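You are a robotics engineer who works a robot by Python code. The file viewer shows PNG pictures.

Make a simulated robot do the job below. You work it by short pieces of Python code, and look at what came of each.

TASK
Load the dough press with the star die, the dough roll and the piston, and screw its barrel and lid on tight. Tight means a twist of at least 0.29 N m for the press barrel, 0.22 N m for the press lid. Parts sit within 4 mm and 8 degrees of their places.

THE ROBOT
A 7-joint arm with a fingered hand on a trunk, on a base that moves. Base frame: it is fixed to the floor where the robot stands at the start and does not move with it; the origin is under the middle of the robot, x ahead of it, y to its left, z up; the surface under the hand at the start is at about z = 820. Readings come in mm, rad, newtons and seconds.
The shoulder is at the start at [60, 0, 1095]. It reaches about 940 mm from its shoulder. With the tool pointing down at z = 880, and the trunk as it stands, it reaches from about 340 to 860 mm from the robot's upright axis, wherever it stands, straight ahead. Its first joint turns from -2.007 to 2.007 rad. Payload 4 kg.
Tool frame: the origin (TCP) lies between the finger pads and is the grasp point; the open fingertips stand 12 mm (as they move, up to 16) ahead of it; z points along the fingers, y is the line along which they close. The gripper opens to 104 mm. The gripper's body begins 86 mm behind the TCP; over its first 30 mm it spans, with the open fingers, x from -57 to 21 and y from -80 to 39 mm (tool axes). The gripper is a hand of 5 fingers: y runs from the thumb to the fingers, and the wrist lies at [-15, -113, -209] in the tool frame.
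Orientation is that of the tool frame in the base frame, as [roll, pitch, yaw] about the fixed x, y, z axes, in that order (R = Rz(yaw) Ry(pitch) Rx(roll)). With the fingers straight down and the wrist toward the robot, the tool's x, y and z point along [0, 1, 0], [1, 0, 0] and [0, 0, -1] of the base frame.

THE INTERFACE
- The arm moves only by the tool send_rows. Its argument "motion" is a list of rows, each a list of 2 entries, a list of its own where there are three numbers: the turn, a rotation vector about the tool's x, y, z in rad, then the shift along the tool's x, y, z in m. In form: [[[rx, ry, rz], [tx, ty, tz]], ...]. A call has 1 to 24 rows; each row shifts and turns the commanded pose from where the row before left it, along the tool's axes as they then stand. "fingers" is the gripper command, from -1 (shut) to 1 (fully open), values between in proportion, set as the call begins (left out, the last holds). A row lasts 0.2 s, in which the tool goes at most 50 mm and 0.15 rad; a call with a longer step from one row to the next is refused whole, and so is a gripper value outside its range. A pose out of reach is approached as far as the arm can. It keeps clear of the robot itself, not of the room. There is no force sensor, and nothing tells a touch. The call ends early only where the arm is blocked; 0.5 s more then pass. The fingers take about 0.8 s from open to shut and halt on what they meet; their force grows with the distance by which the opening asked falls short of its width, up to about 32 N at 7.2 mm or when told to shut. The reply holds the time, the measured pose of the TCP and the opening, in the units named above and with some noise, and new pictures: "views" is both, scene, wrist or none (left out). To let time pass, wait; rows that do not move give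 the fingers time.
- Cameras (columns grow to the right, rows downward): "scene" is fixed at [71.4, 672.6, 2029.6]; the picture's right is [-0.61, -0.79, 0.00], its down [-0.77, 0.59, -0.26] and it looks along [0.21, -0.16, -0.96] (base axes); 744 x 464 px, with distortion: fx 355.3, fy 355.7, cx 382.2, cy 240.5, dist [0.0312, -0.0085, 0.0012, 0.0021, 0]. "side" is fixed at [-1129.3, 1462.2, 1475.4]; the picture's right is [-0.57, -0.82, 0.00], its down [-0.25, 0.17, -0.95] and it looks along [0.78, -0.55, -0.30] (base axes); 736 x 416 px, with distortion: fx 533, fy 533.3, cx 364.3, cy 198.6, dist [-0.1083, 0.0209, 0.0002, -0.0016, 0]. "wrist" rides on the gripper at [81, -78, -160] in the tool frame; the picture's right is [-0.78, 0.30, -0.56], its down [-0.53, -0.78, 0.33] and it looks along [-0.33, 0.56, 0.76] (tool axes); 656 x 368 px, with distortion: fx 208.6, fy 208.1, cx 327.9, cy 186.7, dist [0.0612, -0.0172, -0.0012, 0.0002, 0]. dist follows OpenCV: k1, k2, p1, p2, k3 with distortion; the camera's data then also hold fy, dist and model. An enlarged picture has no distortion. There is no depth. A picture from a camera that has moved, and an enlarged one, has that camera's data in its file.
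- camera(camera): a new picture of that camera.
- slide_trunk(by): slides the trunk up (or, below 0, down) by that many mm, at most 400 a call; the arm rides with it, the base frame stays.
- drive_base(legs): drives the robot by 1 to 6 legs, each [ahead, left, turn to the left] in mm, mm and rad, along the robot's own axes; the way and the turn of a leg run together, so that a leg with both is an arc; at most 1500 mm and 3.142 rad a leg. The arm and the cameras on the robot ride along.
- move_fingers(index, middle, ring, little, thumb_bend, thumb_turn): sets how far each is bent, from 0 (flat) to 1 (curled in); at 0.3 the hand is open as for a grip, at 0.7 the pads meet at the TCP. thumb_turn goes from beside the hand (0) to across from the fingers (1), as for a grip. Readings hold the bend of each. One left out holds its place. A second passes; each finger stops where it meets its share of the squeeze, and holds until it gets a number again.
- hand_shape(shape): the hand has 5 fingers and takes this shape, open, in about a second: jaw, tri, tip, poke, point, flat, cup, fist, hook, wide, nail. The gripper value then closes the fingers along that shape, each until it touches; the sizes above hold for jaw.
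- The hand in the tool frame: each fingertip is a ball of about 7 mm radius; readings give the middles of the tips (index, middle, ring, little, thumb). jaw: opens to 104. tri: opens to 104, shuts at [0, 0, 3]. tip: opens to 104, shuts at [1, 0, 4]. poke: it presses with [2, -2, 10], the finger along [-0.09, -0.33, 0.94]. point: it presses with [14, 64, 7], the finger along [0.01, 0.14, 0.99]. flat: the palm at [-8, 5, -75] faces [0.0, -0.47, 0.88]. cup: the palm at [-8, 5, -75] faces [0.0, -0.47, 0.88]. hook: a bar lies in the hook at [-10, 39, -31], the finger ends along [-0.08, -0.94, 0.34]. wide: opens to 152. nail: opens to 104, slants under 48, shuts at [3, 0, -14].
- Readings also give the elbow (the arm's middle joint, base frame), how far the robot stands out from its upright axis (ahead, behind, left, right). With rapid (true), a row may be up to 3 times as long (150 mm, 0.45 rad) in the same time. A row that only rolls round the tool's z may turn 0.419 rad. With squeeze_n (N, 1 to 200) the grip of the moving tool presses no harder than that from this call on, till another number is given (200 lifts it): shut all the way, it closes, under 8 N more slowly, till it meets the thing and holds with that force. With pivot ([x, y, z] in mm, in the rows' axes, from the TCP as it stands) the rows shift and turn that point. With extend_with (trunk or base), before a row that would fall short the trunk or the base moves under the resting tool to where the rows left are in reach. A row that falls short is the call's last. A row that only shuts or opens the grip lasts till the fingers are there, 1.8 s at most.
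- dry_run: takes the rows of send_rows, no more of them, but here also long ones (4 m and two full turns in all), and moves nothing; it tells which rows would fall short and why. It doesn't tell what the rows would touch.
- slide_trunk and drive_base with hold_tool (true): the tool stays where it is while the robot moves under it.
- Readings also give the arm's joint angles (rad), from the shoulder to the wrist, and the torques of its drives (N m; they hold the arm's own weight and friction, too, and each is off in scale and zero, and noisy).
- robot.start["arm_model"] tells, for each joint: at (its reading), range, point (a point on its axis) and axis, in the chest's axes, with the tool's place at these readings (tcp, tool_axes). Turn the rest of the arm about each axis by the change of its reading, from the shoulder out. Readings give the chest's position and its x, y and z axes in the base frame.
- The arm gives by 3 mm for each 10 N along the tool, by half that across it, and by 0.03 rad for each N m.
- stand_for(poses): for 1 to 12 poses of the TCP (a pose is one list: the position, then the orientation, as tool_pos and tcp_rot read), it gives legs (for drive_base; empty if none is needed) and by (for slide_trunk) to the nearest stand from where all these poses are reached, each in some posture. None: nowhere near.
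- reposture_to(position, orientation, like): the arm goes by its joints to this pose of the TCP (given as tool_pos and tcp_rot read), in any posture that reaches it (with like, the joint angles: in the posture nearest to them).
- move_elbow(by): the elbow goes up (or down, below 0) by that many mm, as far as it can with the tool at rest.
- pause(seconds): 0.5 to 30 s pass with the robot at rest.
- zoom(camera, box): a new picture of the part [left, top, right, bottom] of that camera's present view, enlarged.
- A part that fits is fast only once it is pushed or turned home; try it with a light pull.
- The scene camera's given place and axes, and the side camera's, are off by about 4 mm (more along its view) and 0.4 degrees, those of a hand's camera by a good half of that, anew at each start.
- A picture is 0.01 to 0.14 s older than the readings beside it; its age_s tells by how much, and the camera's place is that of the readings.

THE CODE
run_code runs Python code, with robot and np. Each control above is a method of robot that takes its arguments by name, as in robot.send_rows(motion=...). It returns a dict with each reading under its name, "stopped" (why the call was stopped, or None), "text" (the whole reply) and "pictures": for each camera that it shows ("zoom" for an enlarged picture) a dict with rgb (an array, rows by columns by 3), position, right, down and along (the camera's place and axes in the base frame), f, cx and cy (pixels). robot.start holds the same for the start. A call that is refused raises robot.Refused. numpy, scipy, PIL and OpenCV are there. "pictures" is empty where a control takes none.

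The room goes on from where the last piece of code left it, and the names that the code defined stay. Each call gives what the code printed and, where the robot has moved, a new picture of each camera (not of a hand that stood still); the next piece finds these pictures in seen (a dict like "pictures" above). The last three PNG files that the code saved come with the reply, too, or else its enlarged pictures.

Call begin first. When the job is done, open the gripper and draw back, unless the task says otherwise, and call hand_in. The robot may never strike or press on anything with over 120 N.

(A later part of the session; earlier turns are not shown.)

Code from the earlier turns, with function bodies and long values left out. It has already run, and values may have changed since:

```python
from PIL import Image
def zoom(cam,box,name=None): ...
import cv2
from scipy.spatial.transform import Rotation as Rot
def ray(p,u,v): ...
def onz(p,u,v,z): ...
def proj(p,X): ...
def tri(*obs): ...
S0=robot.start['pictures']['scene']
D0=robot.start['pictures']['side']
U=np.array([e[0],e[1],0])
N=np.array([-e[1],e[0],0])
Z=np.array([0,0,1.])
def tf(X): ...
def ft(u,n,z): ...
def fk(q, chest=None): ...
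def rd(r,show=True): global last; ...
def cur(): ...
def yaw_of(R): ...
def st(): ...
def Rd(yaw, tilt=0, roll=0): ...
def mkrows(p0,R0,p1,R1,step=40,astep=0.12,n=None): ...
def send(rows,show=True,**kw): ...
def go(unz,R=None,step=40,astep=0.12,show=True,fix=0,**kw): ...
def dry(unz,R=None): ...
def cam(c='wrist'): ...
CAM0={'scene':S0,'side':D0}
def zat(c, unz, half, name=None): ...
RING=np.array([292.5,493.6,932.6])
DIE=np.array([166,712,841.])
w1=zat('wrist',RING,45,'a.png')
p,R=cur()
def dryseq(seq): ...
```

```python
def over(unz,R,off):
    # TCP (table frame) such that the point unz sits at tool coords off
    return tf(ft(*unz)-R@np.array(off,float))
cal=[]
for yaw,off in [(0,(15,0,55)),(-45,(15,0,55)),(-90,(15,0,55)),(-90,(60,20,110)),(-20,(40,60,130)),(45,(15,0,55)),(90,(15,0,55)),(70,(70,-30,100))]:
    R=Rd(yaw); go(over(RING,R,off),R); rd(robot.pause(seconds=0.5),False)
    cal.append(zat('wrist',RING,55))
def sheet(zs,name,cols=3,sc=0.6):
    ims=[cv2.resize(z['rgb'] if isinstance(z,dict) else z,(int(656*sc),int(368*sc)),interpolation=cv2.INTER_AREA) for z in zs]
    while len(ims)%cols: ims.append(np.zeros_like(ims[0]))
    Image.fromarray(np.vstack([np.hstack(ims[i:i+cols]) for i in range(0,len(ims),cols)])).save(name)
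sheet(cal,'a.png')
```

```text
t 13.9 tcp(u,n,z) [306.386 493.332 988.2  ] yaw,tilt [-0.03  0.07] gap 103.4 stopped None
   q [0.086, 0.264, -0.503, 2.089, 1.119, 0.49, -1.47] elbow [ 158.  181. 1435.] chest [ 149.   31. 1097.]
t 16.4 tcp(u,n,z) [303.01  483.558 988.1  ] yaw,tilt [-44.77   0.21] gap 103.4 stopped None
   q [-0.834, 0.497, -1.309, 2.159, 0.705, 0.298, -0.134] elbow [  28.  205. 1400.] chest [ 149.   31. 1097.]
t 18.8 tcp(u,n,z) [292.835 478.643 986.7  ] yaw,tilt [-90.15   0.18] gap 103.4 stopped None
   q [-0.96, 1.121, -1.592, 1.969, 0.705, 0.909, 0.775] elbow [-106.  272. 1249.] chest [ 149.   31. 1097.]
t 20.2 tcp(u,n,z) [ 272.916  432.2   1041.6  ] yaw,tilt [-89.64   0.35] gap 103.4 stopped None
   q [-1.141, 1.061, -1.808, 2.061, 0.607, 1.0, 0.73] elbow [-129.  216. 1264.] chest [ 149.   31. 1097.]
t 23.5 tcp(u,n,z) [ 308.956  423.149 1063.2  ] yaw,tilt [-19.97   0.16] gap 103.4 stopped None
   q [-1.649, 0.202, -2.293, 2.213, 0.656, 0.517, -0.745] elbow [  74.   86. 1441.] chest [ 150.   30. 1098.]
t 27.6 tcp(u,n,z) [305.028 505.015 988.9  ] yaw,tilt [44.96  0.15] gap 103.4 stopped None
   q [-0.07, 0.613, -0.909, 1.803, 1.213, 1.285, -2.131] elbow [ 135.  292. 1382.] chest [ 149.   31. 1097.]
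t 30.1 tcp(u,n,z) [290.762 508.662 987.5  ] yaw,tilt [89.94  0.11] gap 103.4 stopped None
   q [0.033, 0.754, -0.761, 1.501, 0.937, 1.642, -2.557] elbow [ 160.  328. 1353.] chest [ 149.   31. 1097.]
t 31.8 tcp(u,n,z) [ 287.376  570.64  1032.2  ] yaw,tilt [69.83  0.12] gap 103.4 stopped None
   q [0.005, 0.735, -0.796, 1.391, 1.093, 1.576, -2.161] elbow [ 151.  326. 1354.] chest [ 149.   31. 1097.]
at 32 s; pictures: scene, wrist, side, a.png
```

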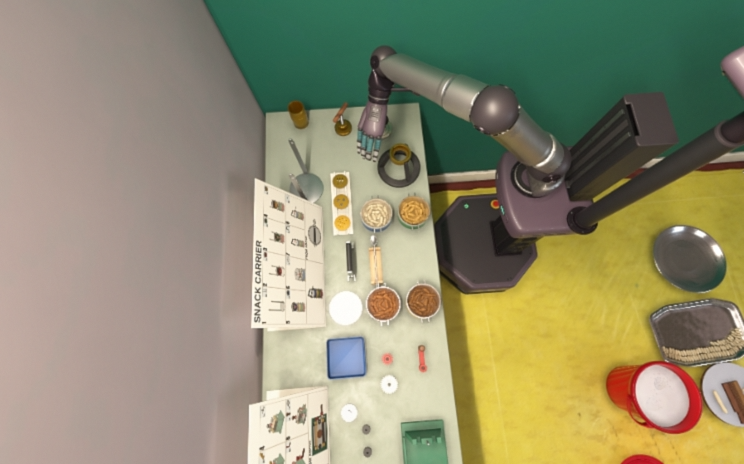

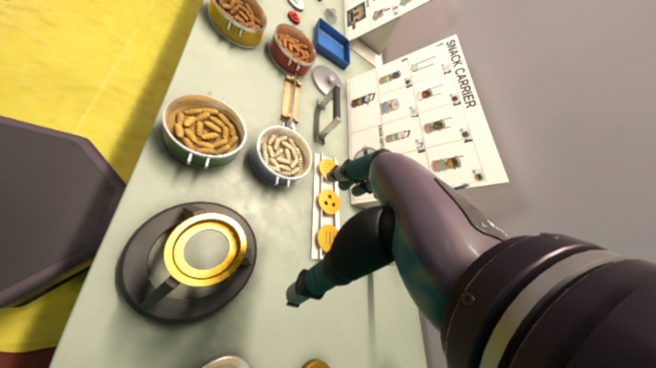

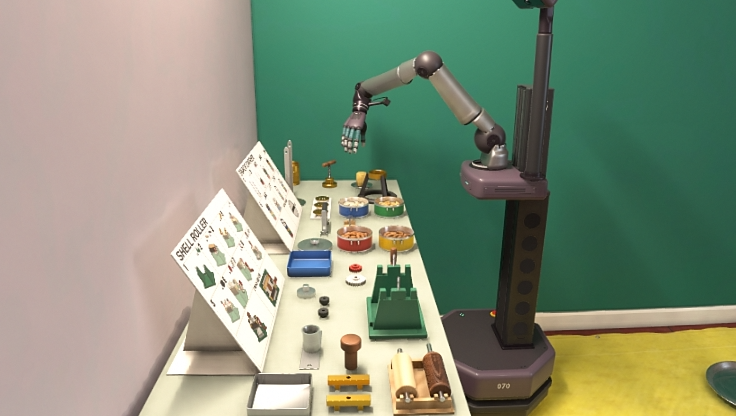

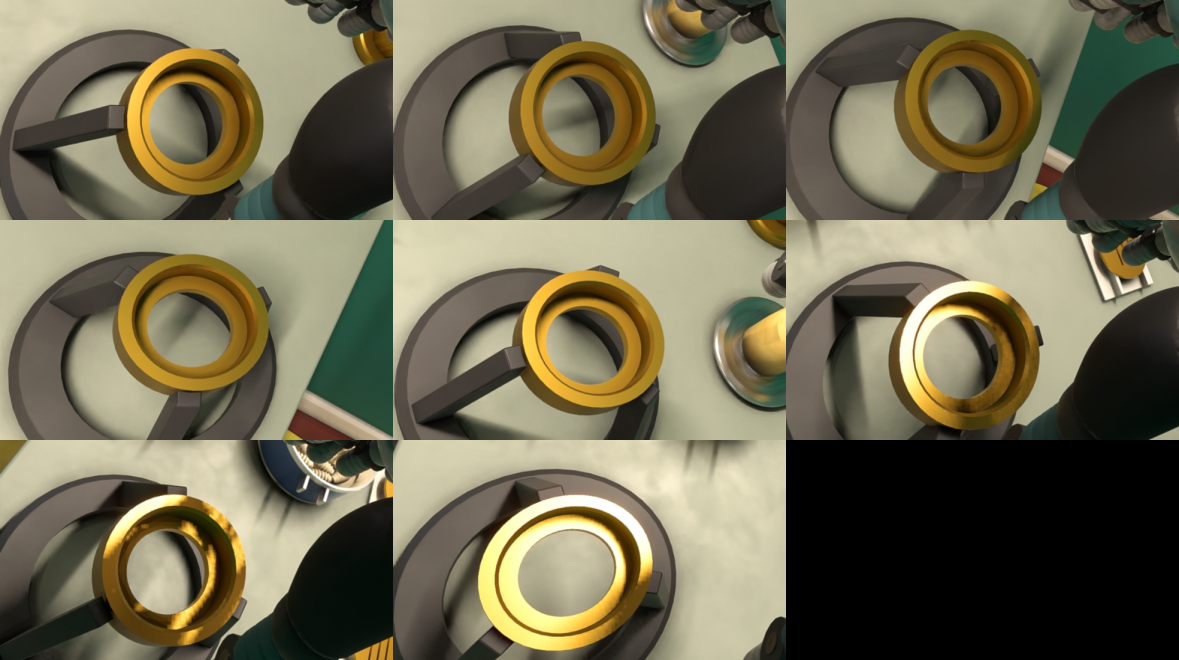

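```python
from scipy.ndimage import map_coordinates, gaussian_filter
from scipy.optimize import least_squares
HE=np.zeros(6)  # wrist correction: shift (tool axes, mm), rotvec (tool axes)
FC={'scene':np.zeros(6),'side':np.zeros(6)}
def cor(z,he=None):
    q=dict(z)
    if z['cam']=='wrist':
        he=HE if he is None else he
        tR=z['tR']; M=tR@Rot.from_rotvec(he[3:]).as_matrix()@tR.T
        q['position']=z['position']+tR@he[:3]
    else:
        he=FC[z['cam']] if he is None else he
        M=Rot.from_rotvec(he[3:]).as_matrix(); q['position']=z['position']+he[:3]
    for k in ('right','down','along'): q[k]=M@z[k]
    return q
B=np.stack([U,N,Z],0)  # table -> base: X@B
def rect(z,c,half=45,ppm=4):
    g=(np.arange(int(2*half*ppm))+.5)/ppm-half
    uu,nn=np.meshgrid(c[0]+g,c[1]-g)
    P=np.stack([uu.ravel(),nn.ravel(),np.full(uu.size,c[2])],1)@B
    uv=proj(cor(z),P).astype(np.float32).reshape(len(g),len(g),2)
    return cv2.remap(z['rgb'],uv[...,0],uv[...,1],cv2.INTER_LINEAR)
def rsheet(zs,c,radii,name,half=45,ppm=4,cols=3):
    ims=[]
    for z in zs:
        im=np.ascontiguousarray(rect(z,c,half,ppm)); m=half*ppm-.5
        for r in radii:
            for a in np.arange(0,360,8): 
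                x,y=m+r*ppm*np.cos(np.radians(a)),m+r*ppm*np.sin(np.radians(a)); im[int(round(y)),int(round(x))]=(0,0,255)
                cv2.circle(im,(int(round(x)),int(round(y))),1,(0,0,255),-1)
        ims.append(im)
    while len(ims)%cols: ims.append(np.zeros_like(ims[0]))
    Image.fromarray(np.vstack([np.hstack(ims[i:i+cols]) for i in range(0,len(ims),cols)])).save(name)
cal.append(w1)
rsheet(cal,RING,[30,36],'a.png')
```

```text
at 32 s; pictures: a.png
```

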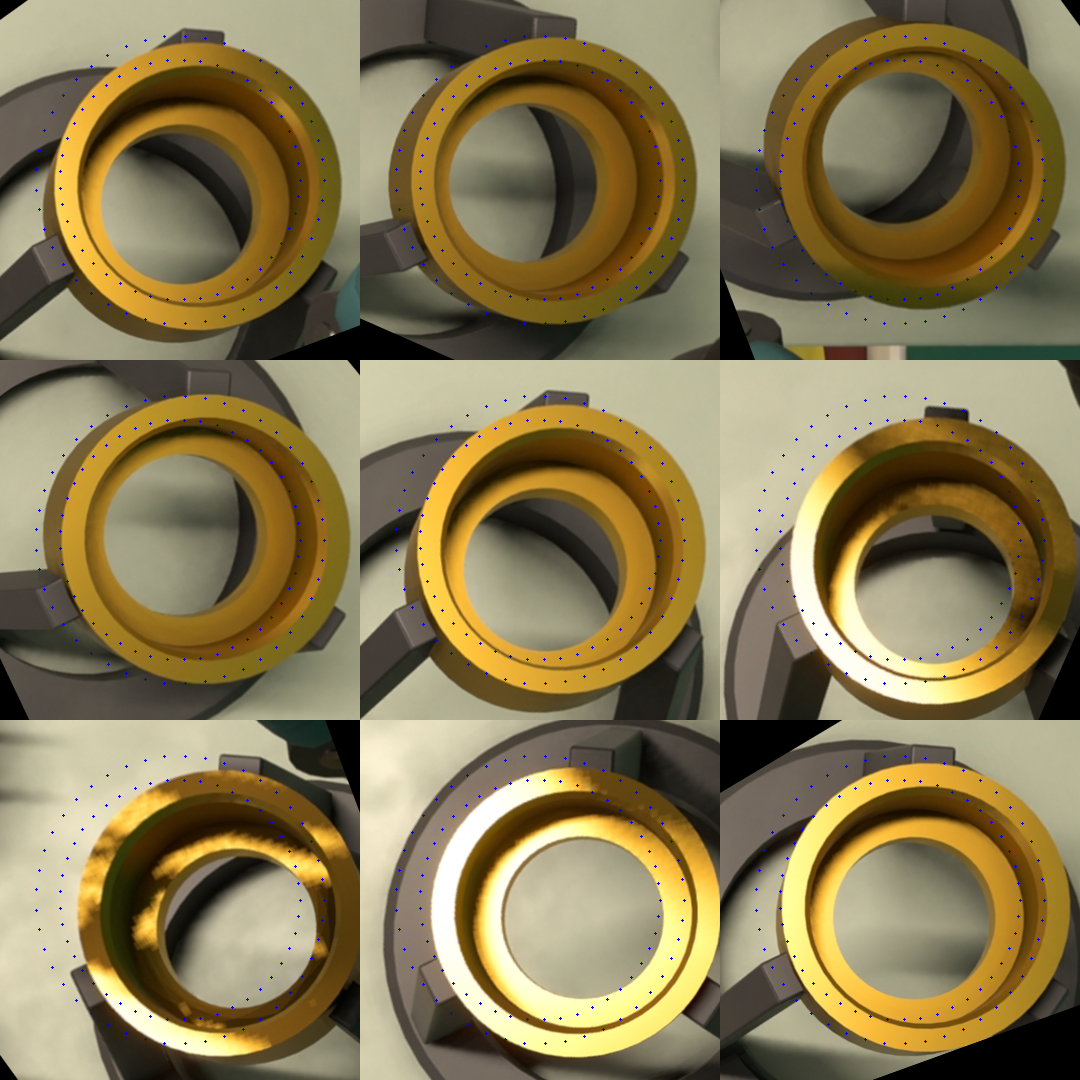

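```python
def edges(z,c,r,w=2.0,angs=None,Rm=None,sig=0.8,chan=None,sign=0):
    # circle centre c (table frame), radius r; returns pixel pts of strongest radial edge
    q=cor(z); angs=np.radians(np.arange(0,360,3) if angs is None else angs)
    t=np.arange(-w,w+.001,.05)
    d=np.stack([np.cos(angs),np.sin(angs),0*angs],1)
    if Rm is not None: d=d@Rm.T
    P=(np.array(c)[None,None]+d[:,None]*(r+t)[None,:,None])
    uv=proj(q,P.reshape(-1,3)@B).reshape(len(angs),len(t),2)
    im=z['rgb'].astype(float)
    if chan is not None: im=(im@np.array(chan,float))[...,None]
    pr=np.stack([map_coordinates(gaussian_filter(im[...,k],sig),[uv[...,1],uv[...,0]],order=3,mode='nearest') for k in range(im.shape[2])],-1)
    gr=np.gradient(pr,axis=1)/.05
    g=np.linalg.norm(gr,axis=-1) if not sign else sign*gr[...,0]
    i=g.argmax(1); H,W=z['rgb'].shape[:2]
    pts=uv[np.arange(len(angs)),i]; s=g[np.arange(len(angs)),i]
    ok=(i>1)&(i<len(t)-2)&(pts[:,0]>3)&(pts[:,0]<W-4)&(pts[:,1]>3)&(pts[:,1]<H-4)&(s>12)
    return pts[ok]
def back(q,pts,zz):
    x=(pts[:,0]-q['cx'])/q['f']; y=(pts[:,1]-q['cy'])/q.get('fy',q['f'])
    d=x[:,None]*q['right']+y[:,None]*q['down']+q['along']
    X=q['position']+d*((zz-q['position'][2])/d[:,2])[:,None]
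    return X@B.T
def fitc(z,c,r,w=2.0,fixr=False,it=2,tol=0.35,**kw):
    c=np.array(c,float)
    for k in range(it):
        pts=edges(z,c,r,w if k==0 else min(w,0.9),**kw); X=back(cor(z),pts,c[2])[:,:2]
        f=lambda x:np.linalg.norm(X-x[:2],axis=1)-(r if fixr else x[2])
        s=least_squares(f,[c[0],c[1],r],loss='cauchy',f_scale=0.25); c[:2]=s.x[:2]
        res=f(s.x)
        if not fixr: r=s.x[2]
    ok=np.abs(res)<tol
    return c,r,pts[ok],res[ok].std()
ini=[(4.5,-1.6),(3.5,0),(5.75,3.4),(6.5,.1),(5.4,-2.4),(8.4,-5.2),(10.2,-3.2),(9.2,-3.2),(6.4,-1.9)]
E=[]
for z,(a_,b_) in zip(cal,ini):
    c,r,pts,sd=fitc(z,RING+[a_,b_,0],35.8,1.2); E.append(pts); print(c,round(r,2),len(pts),round(sd,3))
def res(x,show=False):
    out=[]
    for z,pts in zip(cal,E):
        X=back(cor(z,x[:6]),pts,x[8]); e=np.linalg.norm(X[:,:2]-x[6:8],axis=1)-x[9]; out.append(e)
        if show: 
            s=least_squares(lambda y:np.linalg.norm(X[:,:2]-y[:2],axis=1)-y[2],[x[6],x[7],x[9]]); print(s.x-[x[6],x[7],x[9]])
    return np.concatenate(out+[x[:3]/2.5*1.0,x[3:6]/0.004*1.0])
s=least_squares(res,np.r_[np.zeros(6),RING,35.8]); print(s.x[:3],np.degrees(s.x[3:6]),s.x[6:],res(s.x,True).std())
```

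```text
[296.978 491.974 932.6  ] 35.89 118 0.071
[296.025 493.398 932.6  ] 35.75 116 0.067
[298.145 497.    932.6  ] 35.77 119 0.062
[298.98  493.818 932.6  ] 36.12 118 0.06
[297.904 491.218 932.6  ] 36.04 116 0.06
[300.866 488.283 932.6  ] 35.75 119 0.066
[302.607 490.291 932.6  ] 35.73 120 0.083
[301.515 490.508 932.6  ] 36.21 120 0.053
[298.985 491.682 932.6  ] 36.04 108 0.056
[-0.422  1.274  0.034]
[-0.703 -0.34  -0.106]
[-0.173  0.59  -0.065]
[ 0.485 -0.797  0.107]
[-0.21   0.151 -0.085]
[ 0.733 -0.686 -0.091]
[-0.572  0.593 -0.104]
[ 0.176 -0.704  0.285]
[ 0.716 -0.055  0.047]
[-2.725  0.866  3.228] [ 0.195  0.305 -0.04 ] [301.005 493.072 922.328  36.867] 0.6212226513544447
at 32 s; pictures: none, as the robot has not moved
```

```python
for z in cal: print(z['tR'].T@(z['position']-z['tp']), z['tR'].T@z['along'], z['tR'].T@z['right'])
RING=np.array([301,493,925.]); HE=s.x[:6].copy()
cal2=[]
for (yaw,tx,ty),off in [((30,0,0),(15,0,70)),((30,-25,0),(15,0,90)),((30,20,0),(15,0,90)),((0,0,22),(25,0,95)),((0,0,-25),(15,0,95)),((-45,-20,-15),(15,0,95)),((-45,15,15),(25,0,100)),((0,0,0),(15,0,55))]:
    R=Rd(yaw,tx,ty); go(over(RING,R,off),R); rd(robot.pause(seconds=1.0),False)
    cal2.append(zat('wrist',RING,55))
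rsheet(cal2,RING,[36.5],'a.png')
```

```text
[  81.362  -77.343 -160.427] [-0.335  0.553  0.763] [-0.776  0.297 -0.556]
[  79.786  -79.236 -158.476] [-0.334  0.554  0.762] [-0.776  0.298 -0.556]
[  79.547  -79.162 -159.086] [-0.333  0.556  0.762] [-0.777  0.297 -0.556]
[  79.128  -78.473 -159.81 ] [-0.334  0.554  0.762] [-0.775  0.299 -0.557]
[  80.082  -78.173 -158.258] [-0.337  0.555  0.761] [-0.775  0.296 -0.559]
[  82.625  -79.261 -157.706] [-0.335  0.554  0.762] [-0.774  0.299 -0.558]
[  80.965  -76.827 -158.4  ] [-0.336  0.557  0.76 ] [-0.775  0.295 -0.559]
[  83.061  -78.551 -160.043] [-0.335  0.555  0.762] [-0.776  0.296 -0.557]
[  80.291  -79.511 -159.628] [-0.335  0.555  0.762] [-0.776  0.296 -0.556]
t 34.1 tcp(u,n,z) [313.792 499.175 995.3  ] yaw,tilt [30.17  0.29] gap 103.4 stopped None
   q [-0.136, 0.553, -0.981, 1.885, 1.264, 1.152, -1.967] elbow [ 124.  272. 1389.] chest [ 149.   31. 1097.]
t 36.5 tcp(u,n,z) [ 333.443  467.933 1007.5  ] yaw,tilt [30.32 24.85] gap 103.4 stopped None
   q [0.22, 0.572, -0.857, 2.032, 1.566, 1.484, -2.414] elbow [ 190.  274. 1390.] chest [ 149.   30. 1097.]
t 39.5 tcp(u,n,z) [ 298.367  526.736 1009.   ] yaw,tilt [29.63 19.92] gap 103.4 stopped None
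   q [-0.342, 0.668, -1.072, 1.655, 0.942, 1.162, -1.52] elbow [  80.  292. 1369.] chest [ 148.   31. 1097.]
t 42.5 tcp(u,n,z) [ 361.216  492.842 1002.4  ] yaw,tilt [ 0.23 22.29] gap 103.4 stopped None
   q [0.082, 0.653, -0.97, 1.815, 1.388, 1.297, -1.499] elbow [ 165.  303. 1373.] chest [ 149.   31. 1097.]
t 45.5 tcp(u,n,z) [ 272.958  491.886 1019.5  ] yaw,tilt [ 0.07 25.04] gap 103.4 stopped None
   q [-1.115, 0.452, -1.489, 2.206, 1.101, 0.255, -1.33] elbow [  13.  157. 1410.] chest [ 148.   30. 1097.]
t 48.7 tcp(u,n,z) [ 271.61   477.221 1014.5  ] yaw,tilt [-44.83  25.07] gap 103.4 stopped None
   q [-1.279, 1.288, -1.712, 2.258, 1.192, 0.471, -0.204] elbow [-174.  189. 1196.] chest [ 149.   30. 1096.]
t 51.6 tcp(u,n,z) [ 353.246  473.688 1008.8  ] yaw,tilt [-45.15  21.28] gap 103.4 stopped None
   q [-0.447, 0.684, -1.414, 1.969, 1.196, 0.962, -0.586] elbow [  52.  287. 1366.] chest [ 149.   30. 1098.]
t 54.9 tcp(u,n,z) [315.595 493.536 982.1  ] yaw,tilt [0.03 0.11] gap 103.4 stopped None
   q [-0.41, 0.538, -1.173, 2.079, 1.466, 0.813, -1.67] elbow [  78.  253. 1395.] chest [ 149.   30. 1098.]
at 56 s; pictures: scene, wrist, side, a.png
```

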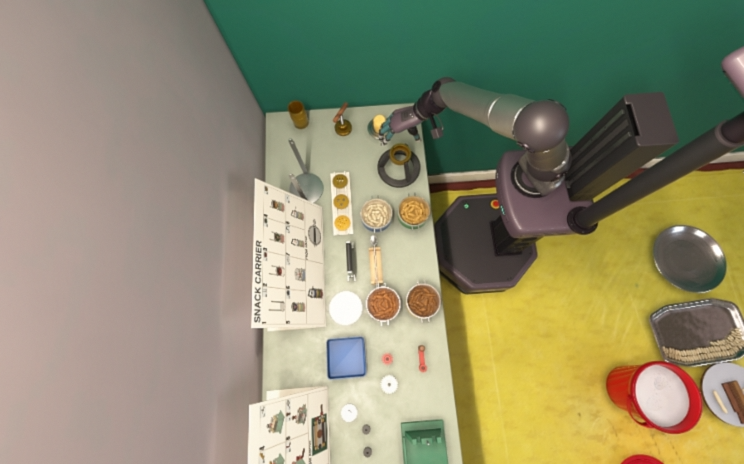

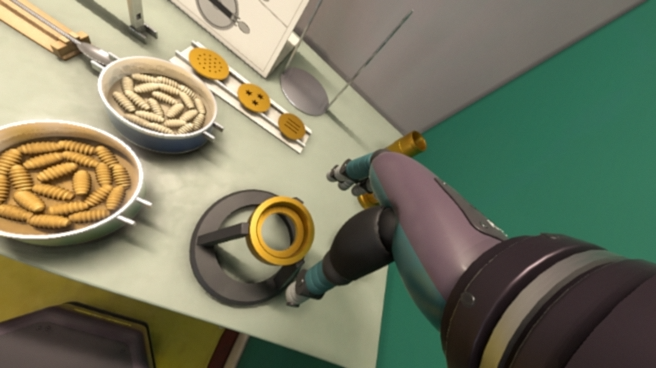

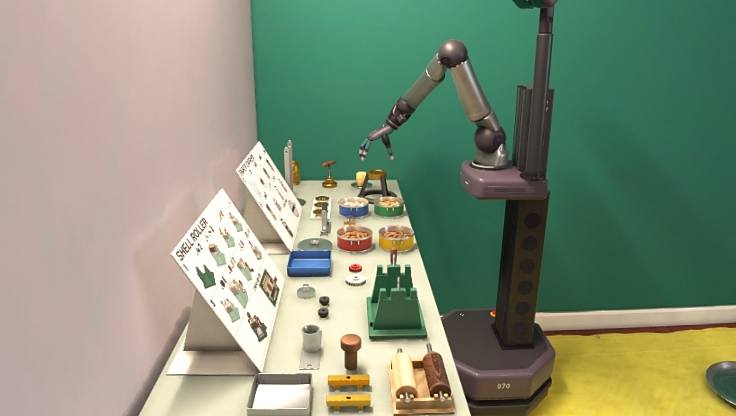

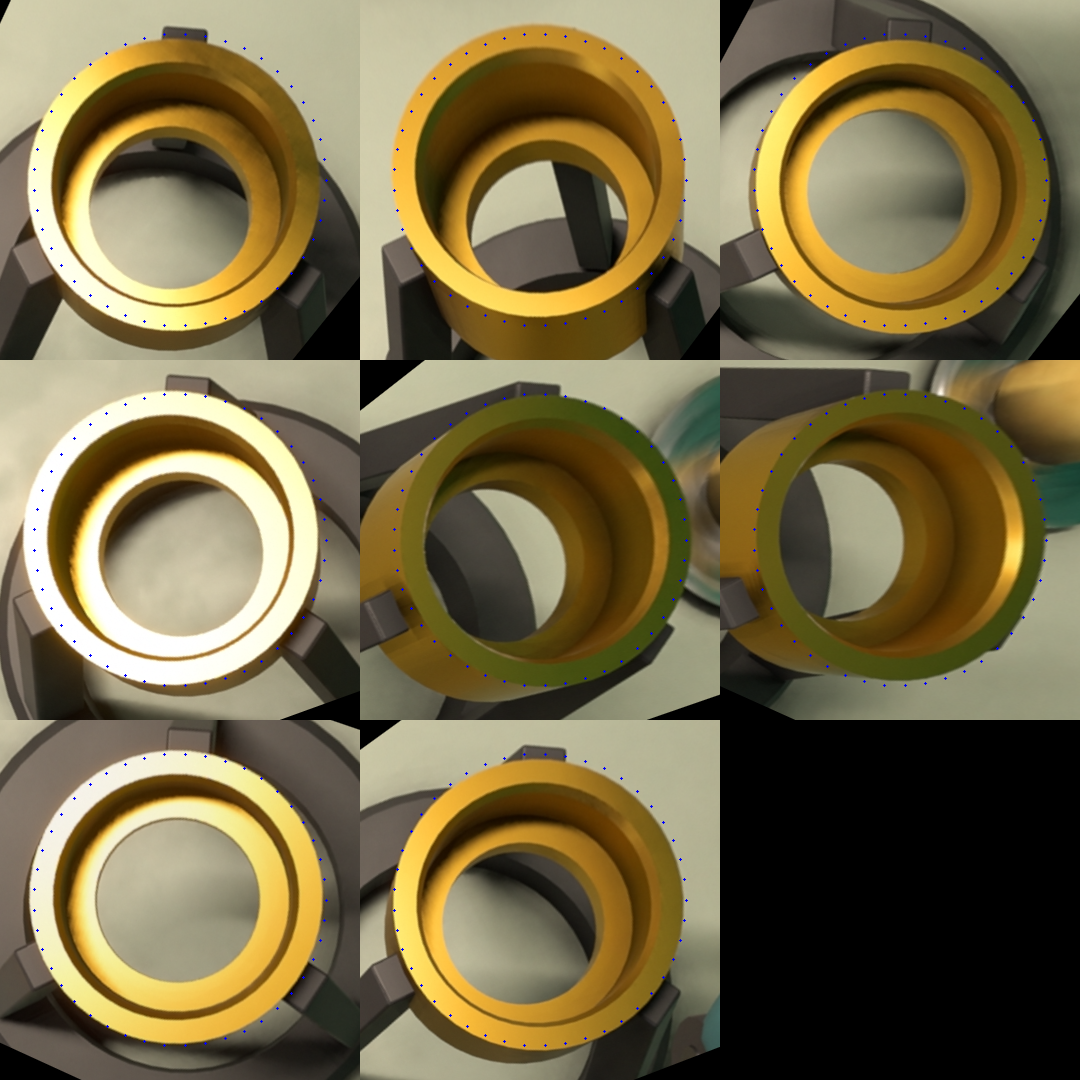

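```python
ini2=[(-1.5,-1.2),(-.2,2.2),(.9,-1.6),(-2,.7),(1.5,0),(.5,1.2),(-1,.7),(-.2,-1.4)]
E2=[]
for z,(a_,b_) in zip(cal2,ini2):
    c,r,pts,sd=fitc(z,RING+[a_,b_,0],36.4,1.2); E2.append(pts); print(c,round(r,2),len(pts),round(sd,3))
CZ=cal+cal2; CE=E+E2
Mn=np.mean([z['tR'].T@np.stack([z['right'],z['down'],z['along']],1) for z in CZ],0); Mn=Rot.from_matrix(Mn).as_matrix()
tn=np.mean([z['tR'].T@(z['position']-z['tp']) for z in CZ],0); print(tn,Mn)
def viatcp(z,a=1.0):
    q=dict(z); M=z['tR']@Mn
    q['position']=a*(z['tp']+z['tR']@tn)+(1-a)*z['position']
    for i,k in enumerate(('right','down','along')): q[k]=a*M[:,i]+(1-a)*z[k]
    return q
for a_ in (0,.5,1):
    ZZ=[viatcp(z,a_) for z in CZ]
    def res(x,show=False):
        out=[]
        for z,pts in zip(ZZ,CE):
            X=back(cor(z,x[:6]),pts,x[8]); e=np.linalg.norm(X[:,:2]-x[6:8],axis=1)-x[9]; out.append(e/np.sqrt(len(e)/2))
            if show: 
                s=least_squares(lambda y:np.linalg.norm(X[:,:2]-y[:2],axis=1)-y[2],[x[6],x[7],x[9]]); print((s.x-[x[6],x[7],x[9]]).round(2),end=' ')
        return np.concatenate(out+[x[:3]/2.5*.5,x[3:6]/0.004*.5])
    s=least_squares(res,np.r_[np.zeros(6),RING,36.4]); print('\n',a_,s.x[:3],np.degrees(s.x[3:6]),s.x[6:],s.cost); res(s.x,True)
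print()
for i in range(4):
    P=cam(); rd(robot.pause(seconds=0.5),False); p,R=cur(); print(P['position'],p,R.T@(P['position']-p))
```

```text
[299.423 491.746 925.   ] 36.5 118 0.079
[300.581 495.367 925.   ] 36.59 118 0.058
[301.694 491.273 925.   ] 36.72 120 0.046
[298.632 493.508 925.   ] 36.8 120 0.051
[302.402 492.714 925.   ] 36.39 114 0.124
[301.233 494.193 925.   ] 36.28 111 0.141
[300.045 493.744 925.   ] 36.64 120 0.038
[300.578 491.735 925.   ] 36.31 119 0.098
[  80.701  -78.491 -159.246] [[-0.776 -0.535 -0.334]
 [ 0.297 -0.777  0.555]
 [-0.557  0.332  0.761]]

 0 [-1.636  0.135 -3.584] [ 0.116  0.069 -0.047] [301.101 493.209 928.999  36.993] 8.824033820587935
[-0.5   0.92  0.04] [-0.93 -0.6  -0.11] [-0.48  0.49 -0.07] [ 0.17 -1.05  0.04] [-0.1  -0.11 -0.12] [ 0.82 -1.   -0.1 ] [-0.4   0.47 -0.12] [ 0.39 -0.95  0.2 ] [ 0.73 -0.46  0.01] [-1.35 -0.44  0.05] [0.66 1.5  0.1 ] [0.19 0.08 0.15] [-0.3   0.73  0.18] [ 0.3   0.12 -0.07] [-0.66  0.62 -0.19] [1.18 0.43 0.02] [ 0.23 -0.77 -0.1 ] 
 0.5 [-1.074  0.32  -4.055] [ 0.086 -0.023  0.097] [301.263 493.559 929.443  37.03 ] 3.4535024219447754
[-0.43  0.38 -0.03] [-0.53 -0.14 -0.01] [-0.08  0.34 -0.04] [ 0.52 -0.73  0.01] [-0.52  0.11 -0.07] [0.75 0.15 0.04] [ 0.21  0.21 -0.07] [ 0.3  -0.09  0.12] [ 0.44 -0.03 -0.02] [-0.96 -0.39  0.02] [0.28 0.94 0.04] [-0.32 -0.1   0.09] [-0.06  0.06  0.07] [ 0.11 -0.12  0.  ] [-0.19  0.27 -0.07] [ 0.51 -0.15 -0.08] [-0.04 -0.71 -0.03] 
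 1 [-0.542  0.56  -4.482] [ 0.064 -0.111  0.243] [301.42  493.907 929.888  37.063] 5.257073682544406
[-0.37 -0.15 -0.1 ] [-0.14  0.32  0.07] [ 0.32  0.19 -0.02] [ 0.87 -0.4  -0.03] [-0.94  0.32 -0.03] [0.67 1.3  0.17] [ 0.82 -0.05 -0.03] [0.21 0.79 0.04] [ 0.14  0.4  -0.05] [-0.57 -0.34 -0.01] [-0.11  0.36 -0.02] [-0.84 -0.28  0.02] [ 0.18 -0.61 -0.04] [-0.08 -0.36  0.07] [ 0.28 -0.09  0.03] [-0.17 -0.72 -0.18] [-0.3  -0.66  0.04] 
[ 425.5  216.1 1140.9] [535.2 238.3 982.2] [  79.548  -78.641 -158.746]
[ 425.5  216.1 1140.9] [535.2 238.3 982.2] [  79.548  -78.641 -158.746]
[ 425.5  216.1 1140.9] [535.2 238.3 982.2] [  79.548  -78.641 -158.746]
[ 425.5  216.1 1140.9] [535.2 238.3 982.2] [  79.548  -78.641 -158.746]
at 58 s; pictures: scene, wrist, side
```

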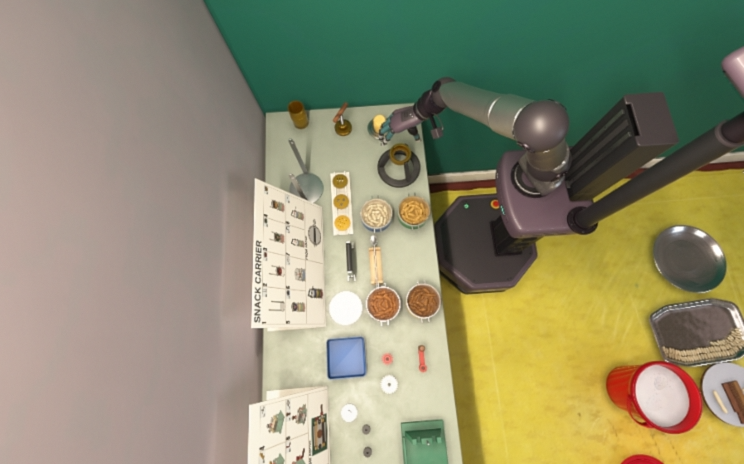

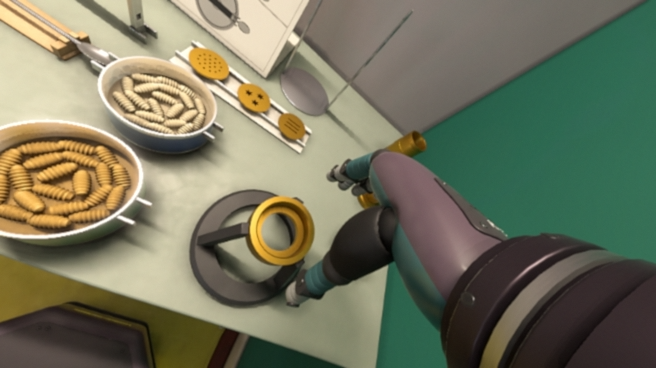

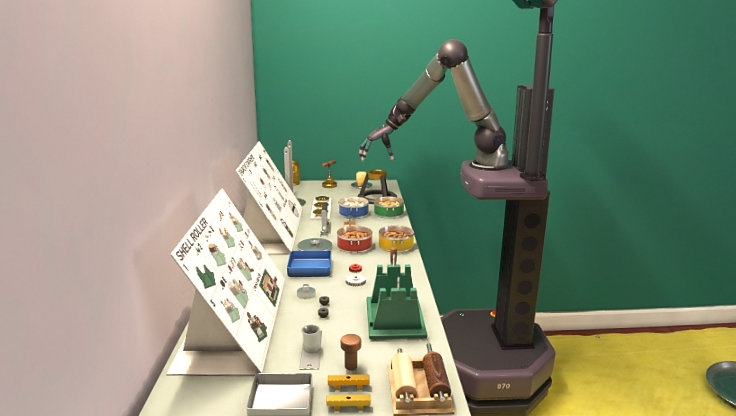

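```python
cor0=cor
def cor(z,he=None):
    if z['cam']=='wrist' and not z.get('bl'):
        z=viatcp(z,0.6); z['bl']=True
    return cor0(z,he)
def res(x):
    out=[]
    for z,pts in zip(CZ,CE):
        X=back(cor(z,x[:6]),pts,x[8]); e=np.linalg.norm(X[:,:2]-x[6:8],axis=1)-x[9]; out.append(e/np.sqrt(len(e)/2))
    return np.concatenate(out+[x[:3]/2.5*.4,x[3:6]/0.004*.4])
s=least_squares(res,np.r_[np.zeros(6),RING,36.4]); HE=s.x[:6].copy(); RING=s.x[6:9].copy(); print(HE,RING,s.x[9])
print(np.sqrt(np.diag(np.linalg.inv(s.jac.T@s.jac)))*.4)
def overlay(z,circs,name=None,sc=2):
    im=cv2.resize(z['rgb'],None,fx=sc,fy=sc,interpolation=cv2.INTER_CUBIC); q=cor(z)
    for k,cc in enumerate(circs):
        c,r=cc[:2]; a=np.radians(np.arange(0,360,6)); d=np.stack([np.cos(a),np.sin(a),0*a],1)
        if len(cc)>2: d=d@cc[2].T
        uv=proj(q,(np.array(c)+r*d)@B)
        for u,v in uv: cv2.circle(im,(int(round((u+.5)*sc-.5)),int(round((v+.5)*sc-.5))),1,[(0,0,255),(255,0,0),(0,160,0),(255,0,255),(0,200,255)][k%5],-1)
    if name: Image.fromarray(im).save(name)
    return im
# per-view offsets from the outer edge, then fit inner circles
offs=[]
for z,pts in zip(CZ,CE):
    X=back(cor(z),pts,RING[2]); s1=least_squares(lambda y:np.linalg.norm(X[:,:2]-y[:2],axis=1)-37.03,RING[:2]); offs.append(s1.x)
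for i,nm in [(9,'a.png'),(10,'b.png'),(15,'c.png')]:
    o=offs[i]; overlay(CZ[i],[((*o,RING[2]),37),((*o,RING[2]),31),((*o,RING[2]-2),29.5),((*o,RING[2]-16),29.5),((*o,RING[2]-16),22)],nm)
```

```text
[-0.806  0.469 -4.561  0.002 -0.001  0.003] [301.311 493.619 929.581] 37.082405919318
[0.831 0.741 1.018 0.002 0.003 0.003 0.147 0.141 0.37  0.164]
at 58 s; pictures: a.png, b.png, c.png
```

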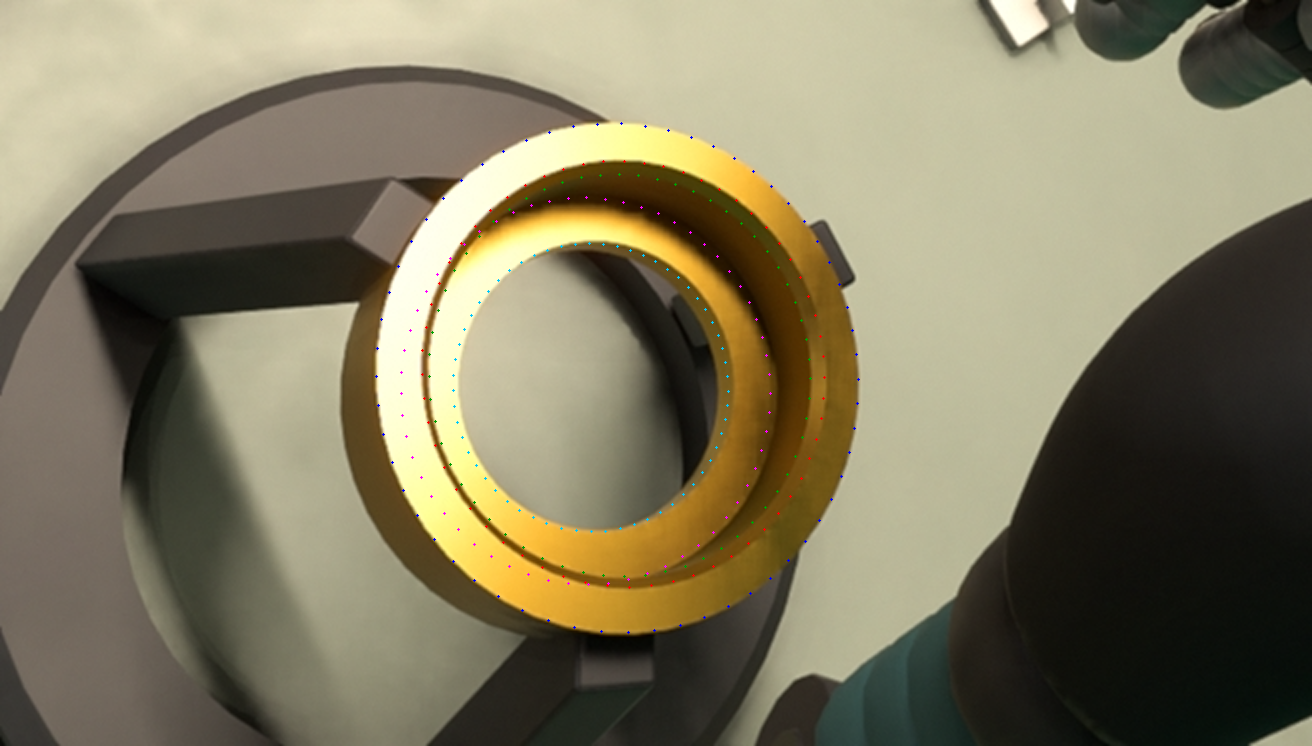

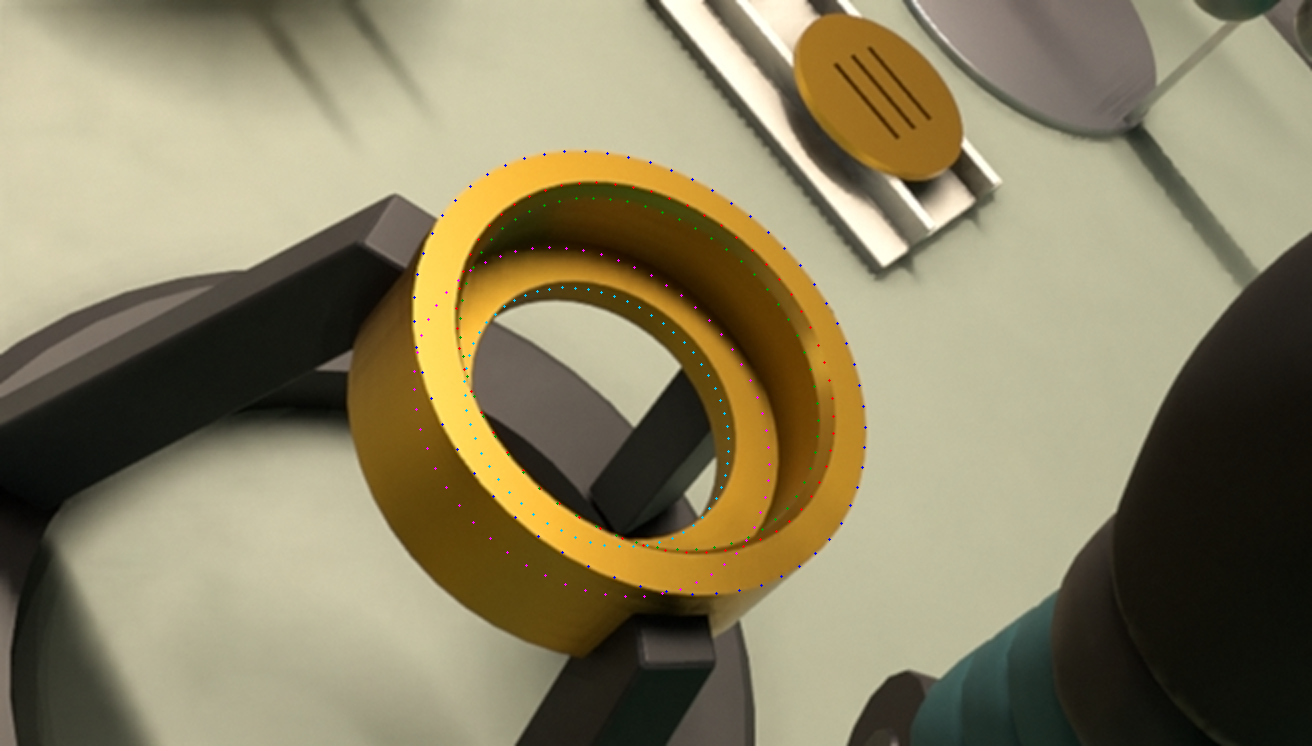

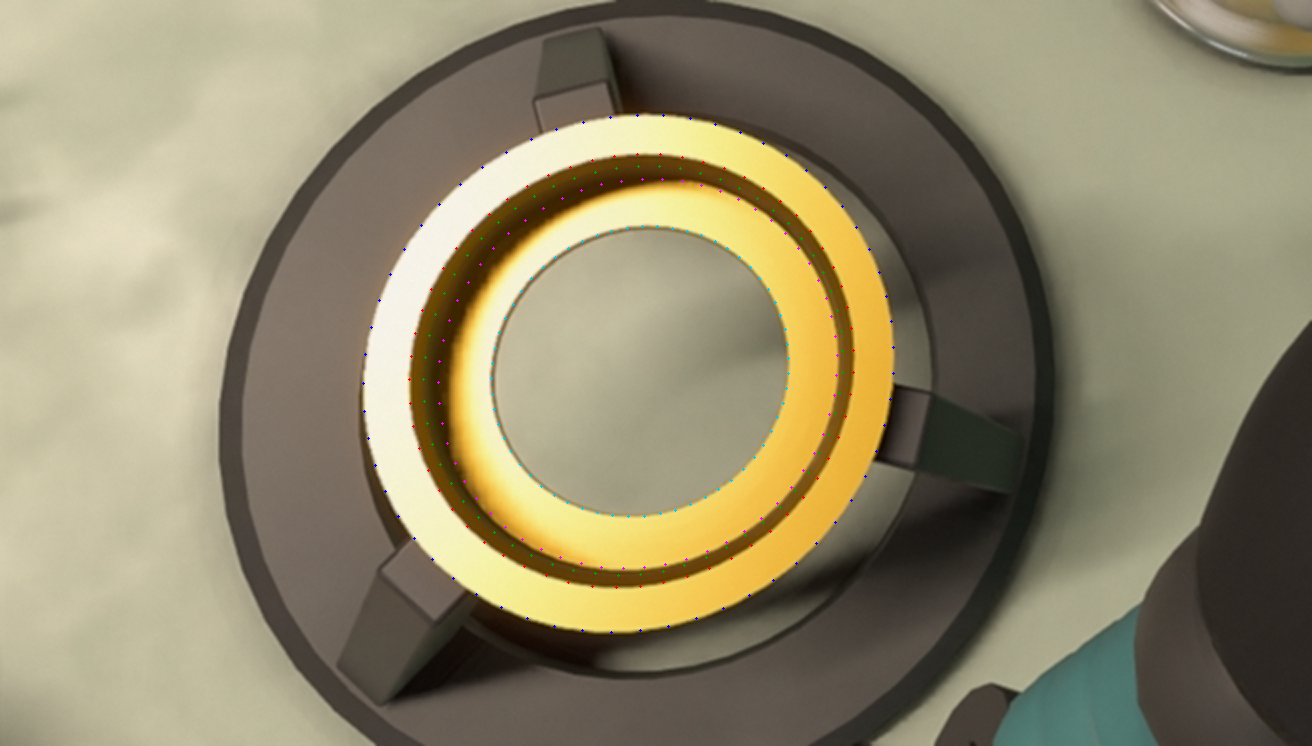

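```python
DOUGH=np.array([473,554,881.]); LID=np.array([478,692,858.]); BAR=np.array([511,849,922.]); DIE=np.array([174,712,838.])
V={'dough':[],'lid':[],'bar':[],'die':[]}
def look(keys):
    rd(robot.pause(seconds=0.5),False)
    for k in keys:
        c,h={'dough':(DOUGH-[0,0,25],55),'lid':(LID+[0,0,15],75),'bar':(BAR-[0,0,45],75),'die':(DIE,40)}[k]
        V[k].append(zat('wrist',c,h))
go((440,520,1000),Rd(-50)); look(['dough','lid','bar'])
go((450,640,1010),Rd(-50)); look(['dough','lid','bar'])
go((470,760,1020),Rd(-30)); look(['lid','bar'])
go((490,700,1010),Rd(0)); look(['dough','lid','bar'])
go((480,570,990),Rd(0)); look(['dough','lid','bar','die'])
sheet(V['dough'],'a.png',2,.8); sheet(V['lid'],'b.png',2,.8); sheet(V['bar'],'c.png',2,.8)
```

```text
t 60.1 tcp(u,n,z) [440.257 520.303 999.4  ] yaw,tilt [-49.93   0.23] gap 103.4 stopped None
   q [-0.396, 0.871, -1.372, 1.848, 1.293, 0.67, -0.627] elbow [  48.  337. 1321.] chest [ 149.   31. 1097.]
t 62.6 tcp(u,n,z) [ 447.665  640.195 1010.9  ] yaw,tilt [-49.93   0.34] gap 103.4 stopped None
   q [-0.271, 1.066, -1.342, 1.433, 1.208, 0.812, -0.272] elbow [  66.  386. 1262.] chest [ 149.   31. 1097.]
t 65.3 tcp(u,n,z) [ 470.329  760.566 1020.   ] yaw,tilt [-29.94   0.15] gap 103.4 stopped None
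   q [0.066, 1.19, -1.196, 0.82, 1.257, 0.965, -0.361] elbow [ 170.  413. 1224.] chest [ 150.   31. 1098.]
t 67.6 tcp(u,n,z) [ 490.438  698.119 1009.4  ] yaw,tilt [0.14 0.16] gap 103.4 stopped None
   q [0.223, 1.066, -0.967, 0.96, 1.4, 1.114, -1.152] elbow [ 217.  387. 1262.] chest [ 148.   30. 1096.]
t 70.3 tcp(u,n,z) [480.468 570.308 989.5  ] yaw,tilt [-0.03  0.4 ] gap 103.4 stopped None
   q [0.148, 0.85, -0.974, 1.494, 1.442, 1.077, -1.55] elbow [ 187.  351. 1328.] chest [ 149.   30. 1097.]
at 71 s; pictures: scene, wrist, side, a.png, b.png, c.png
```

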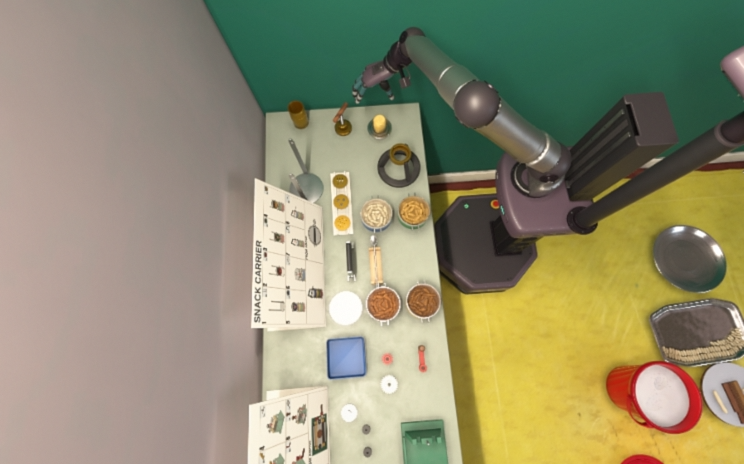

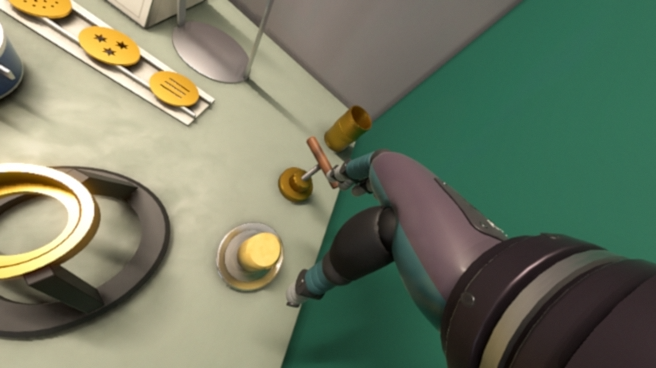

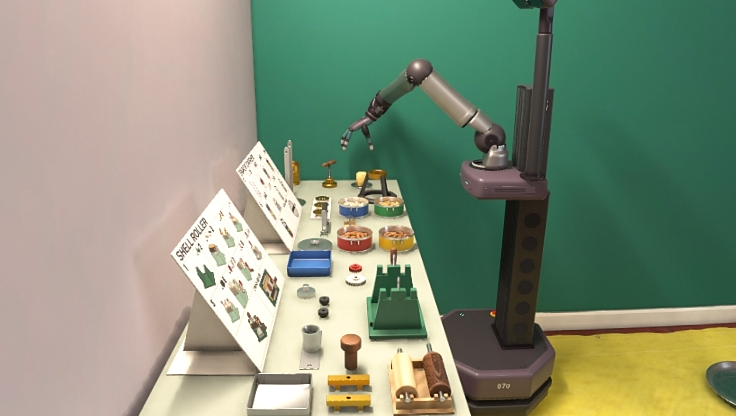

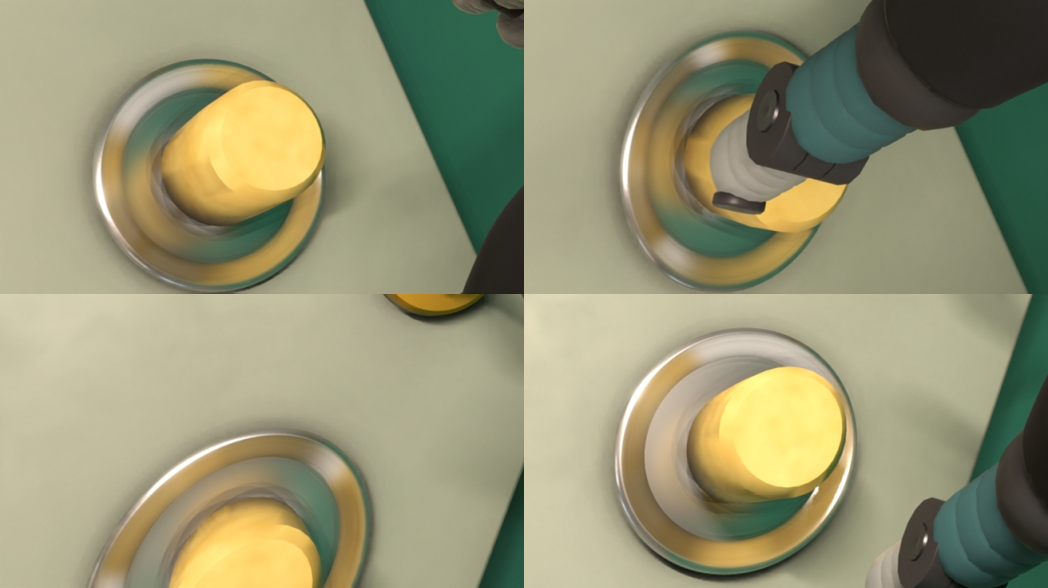

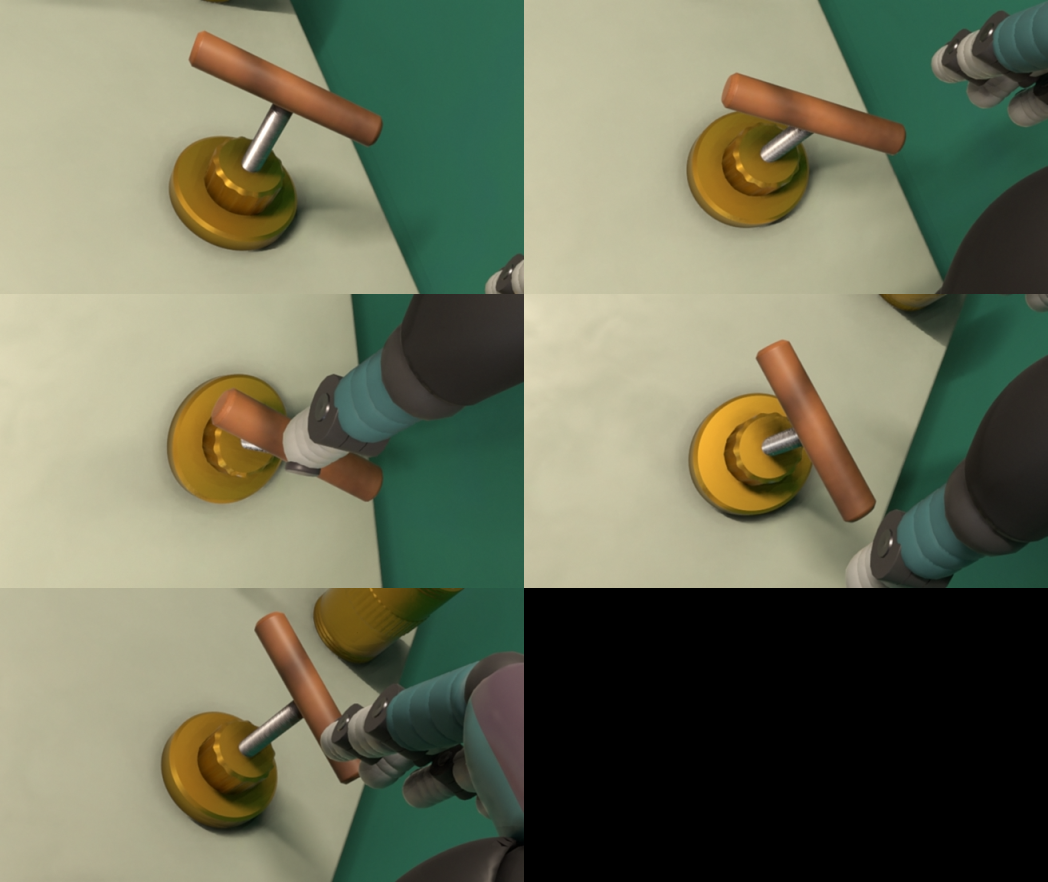

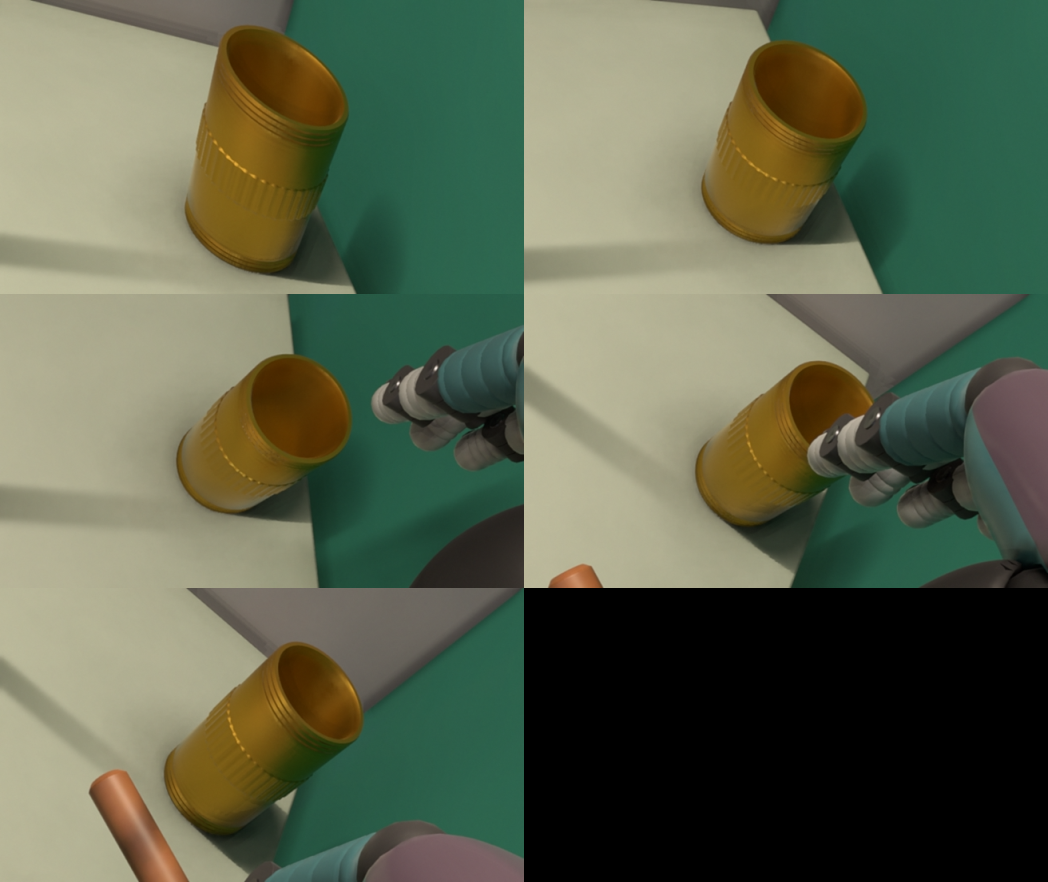

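```python
go((260,600,1000),Rd(0)); look(['die'])
go((190,700,940),Rd(0)); look(['die'])
go((185,690,920),Rd(35)); look(['die'])
go((180,690,920),Rd(-35)); look(['die'])
rsheet(V['die'],DIE,[27],'a.png',half=40)
def T3(zs,pix):
    X,e=tri(*[(cor(z),u,v) for z,(u,v) in zip(zs,pix)]); return tf(X),e
k=1/.8
print('bar',T3([V['bar'][i] for i in (0,1,2,4)],[(283*k,83*k),((806-524)*k,91*k),(297*k,(409-294)*k),(319*k,(692-588)*k)]))
print('lid',T3([V['lid'][i] for i in (0,1,3,4)],[(248*k,165*k),((766-524)*k,155*k),((767-524)*k,(447-294)*k),(245*k,(749-588)*k)]))
print('dough',T3([V['dough'][i] for i in (0,3)],[(268*k,136*k),((782-524)*k,(427-294)*k)]))
```

```text
t 72.6 tcp(u,n,z) [259.012 600.926 999.5  ] yaw,tilt [-0.14  0.36] gap 103.4 stopped None
   q [-0.504, 0.656, -1.08, 1.82, 1.374, 0.735, -1.285] elbow [  43.  279. 1372.] chest [ 148.   30. 1097.]
t 75.3 tcp(u,n,z) [190.131 700.444 940.6  ] yaw,tilt [-0.14  0.3 ] gap 103.4 stopped None
   q [-0.499, 0.932, -0.956, 1.545, 1.457, 0.663, -1.072] elbow [  14.  336. 1305.] chest [ 148.   30. 1097.]
t 77.6 tcp(u,n,z) [185.723 689.51  917.8  ] yaw,tilt [35.28  0.3 ] gap 103.4 stopped None
   q [-0.255, 0.948, -0.77, 1.431, 1.468, 0.995, -1.686] elbow [  78.  362. 1299.] chest [ 150.   31. 1098.]
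t 80.9 tcp(u,n,z) [181.201 689.282 921.6  ] yaw,tilt [-35.32   0.34] gap 103.4 stopped None
   q [-0.773, 1.169, -1.239, 1.555, 1.178, 0.621, -0.056] elbow [ -76.  319. 1232.] chest [ 150.   31. 1097.]
bar (array([518.538, 855.808, 912.502]), [1.71, 0.94, 0.4, 1.64])
lid (array([479.269, 692.489, 858.5  ]), [0.77, 1.11, 1.19, 0.55])
dough (array([466.119, 553.416, 887.257]), [1.07, 1.07])
at 81 s; pictures: scene, wrist, side, a.png
```

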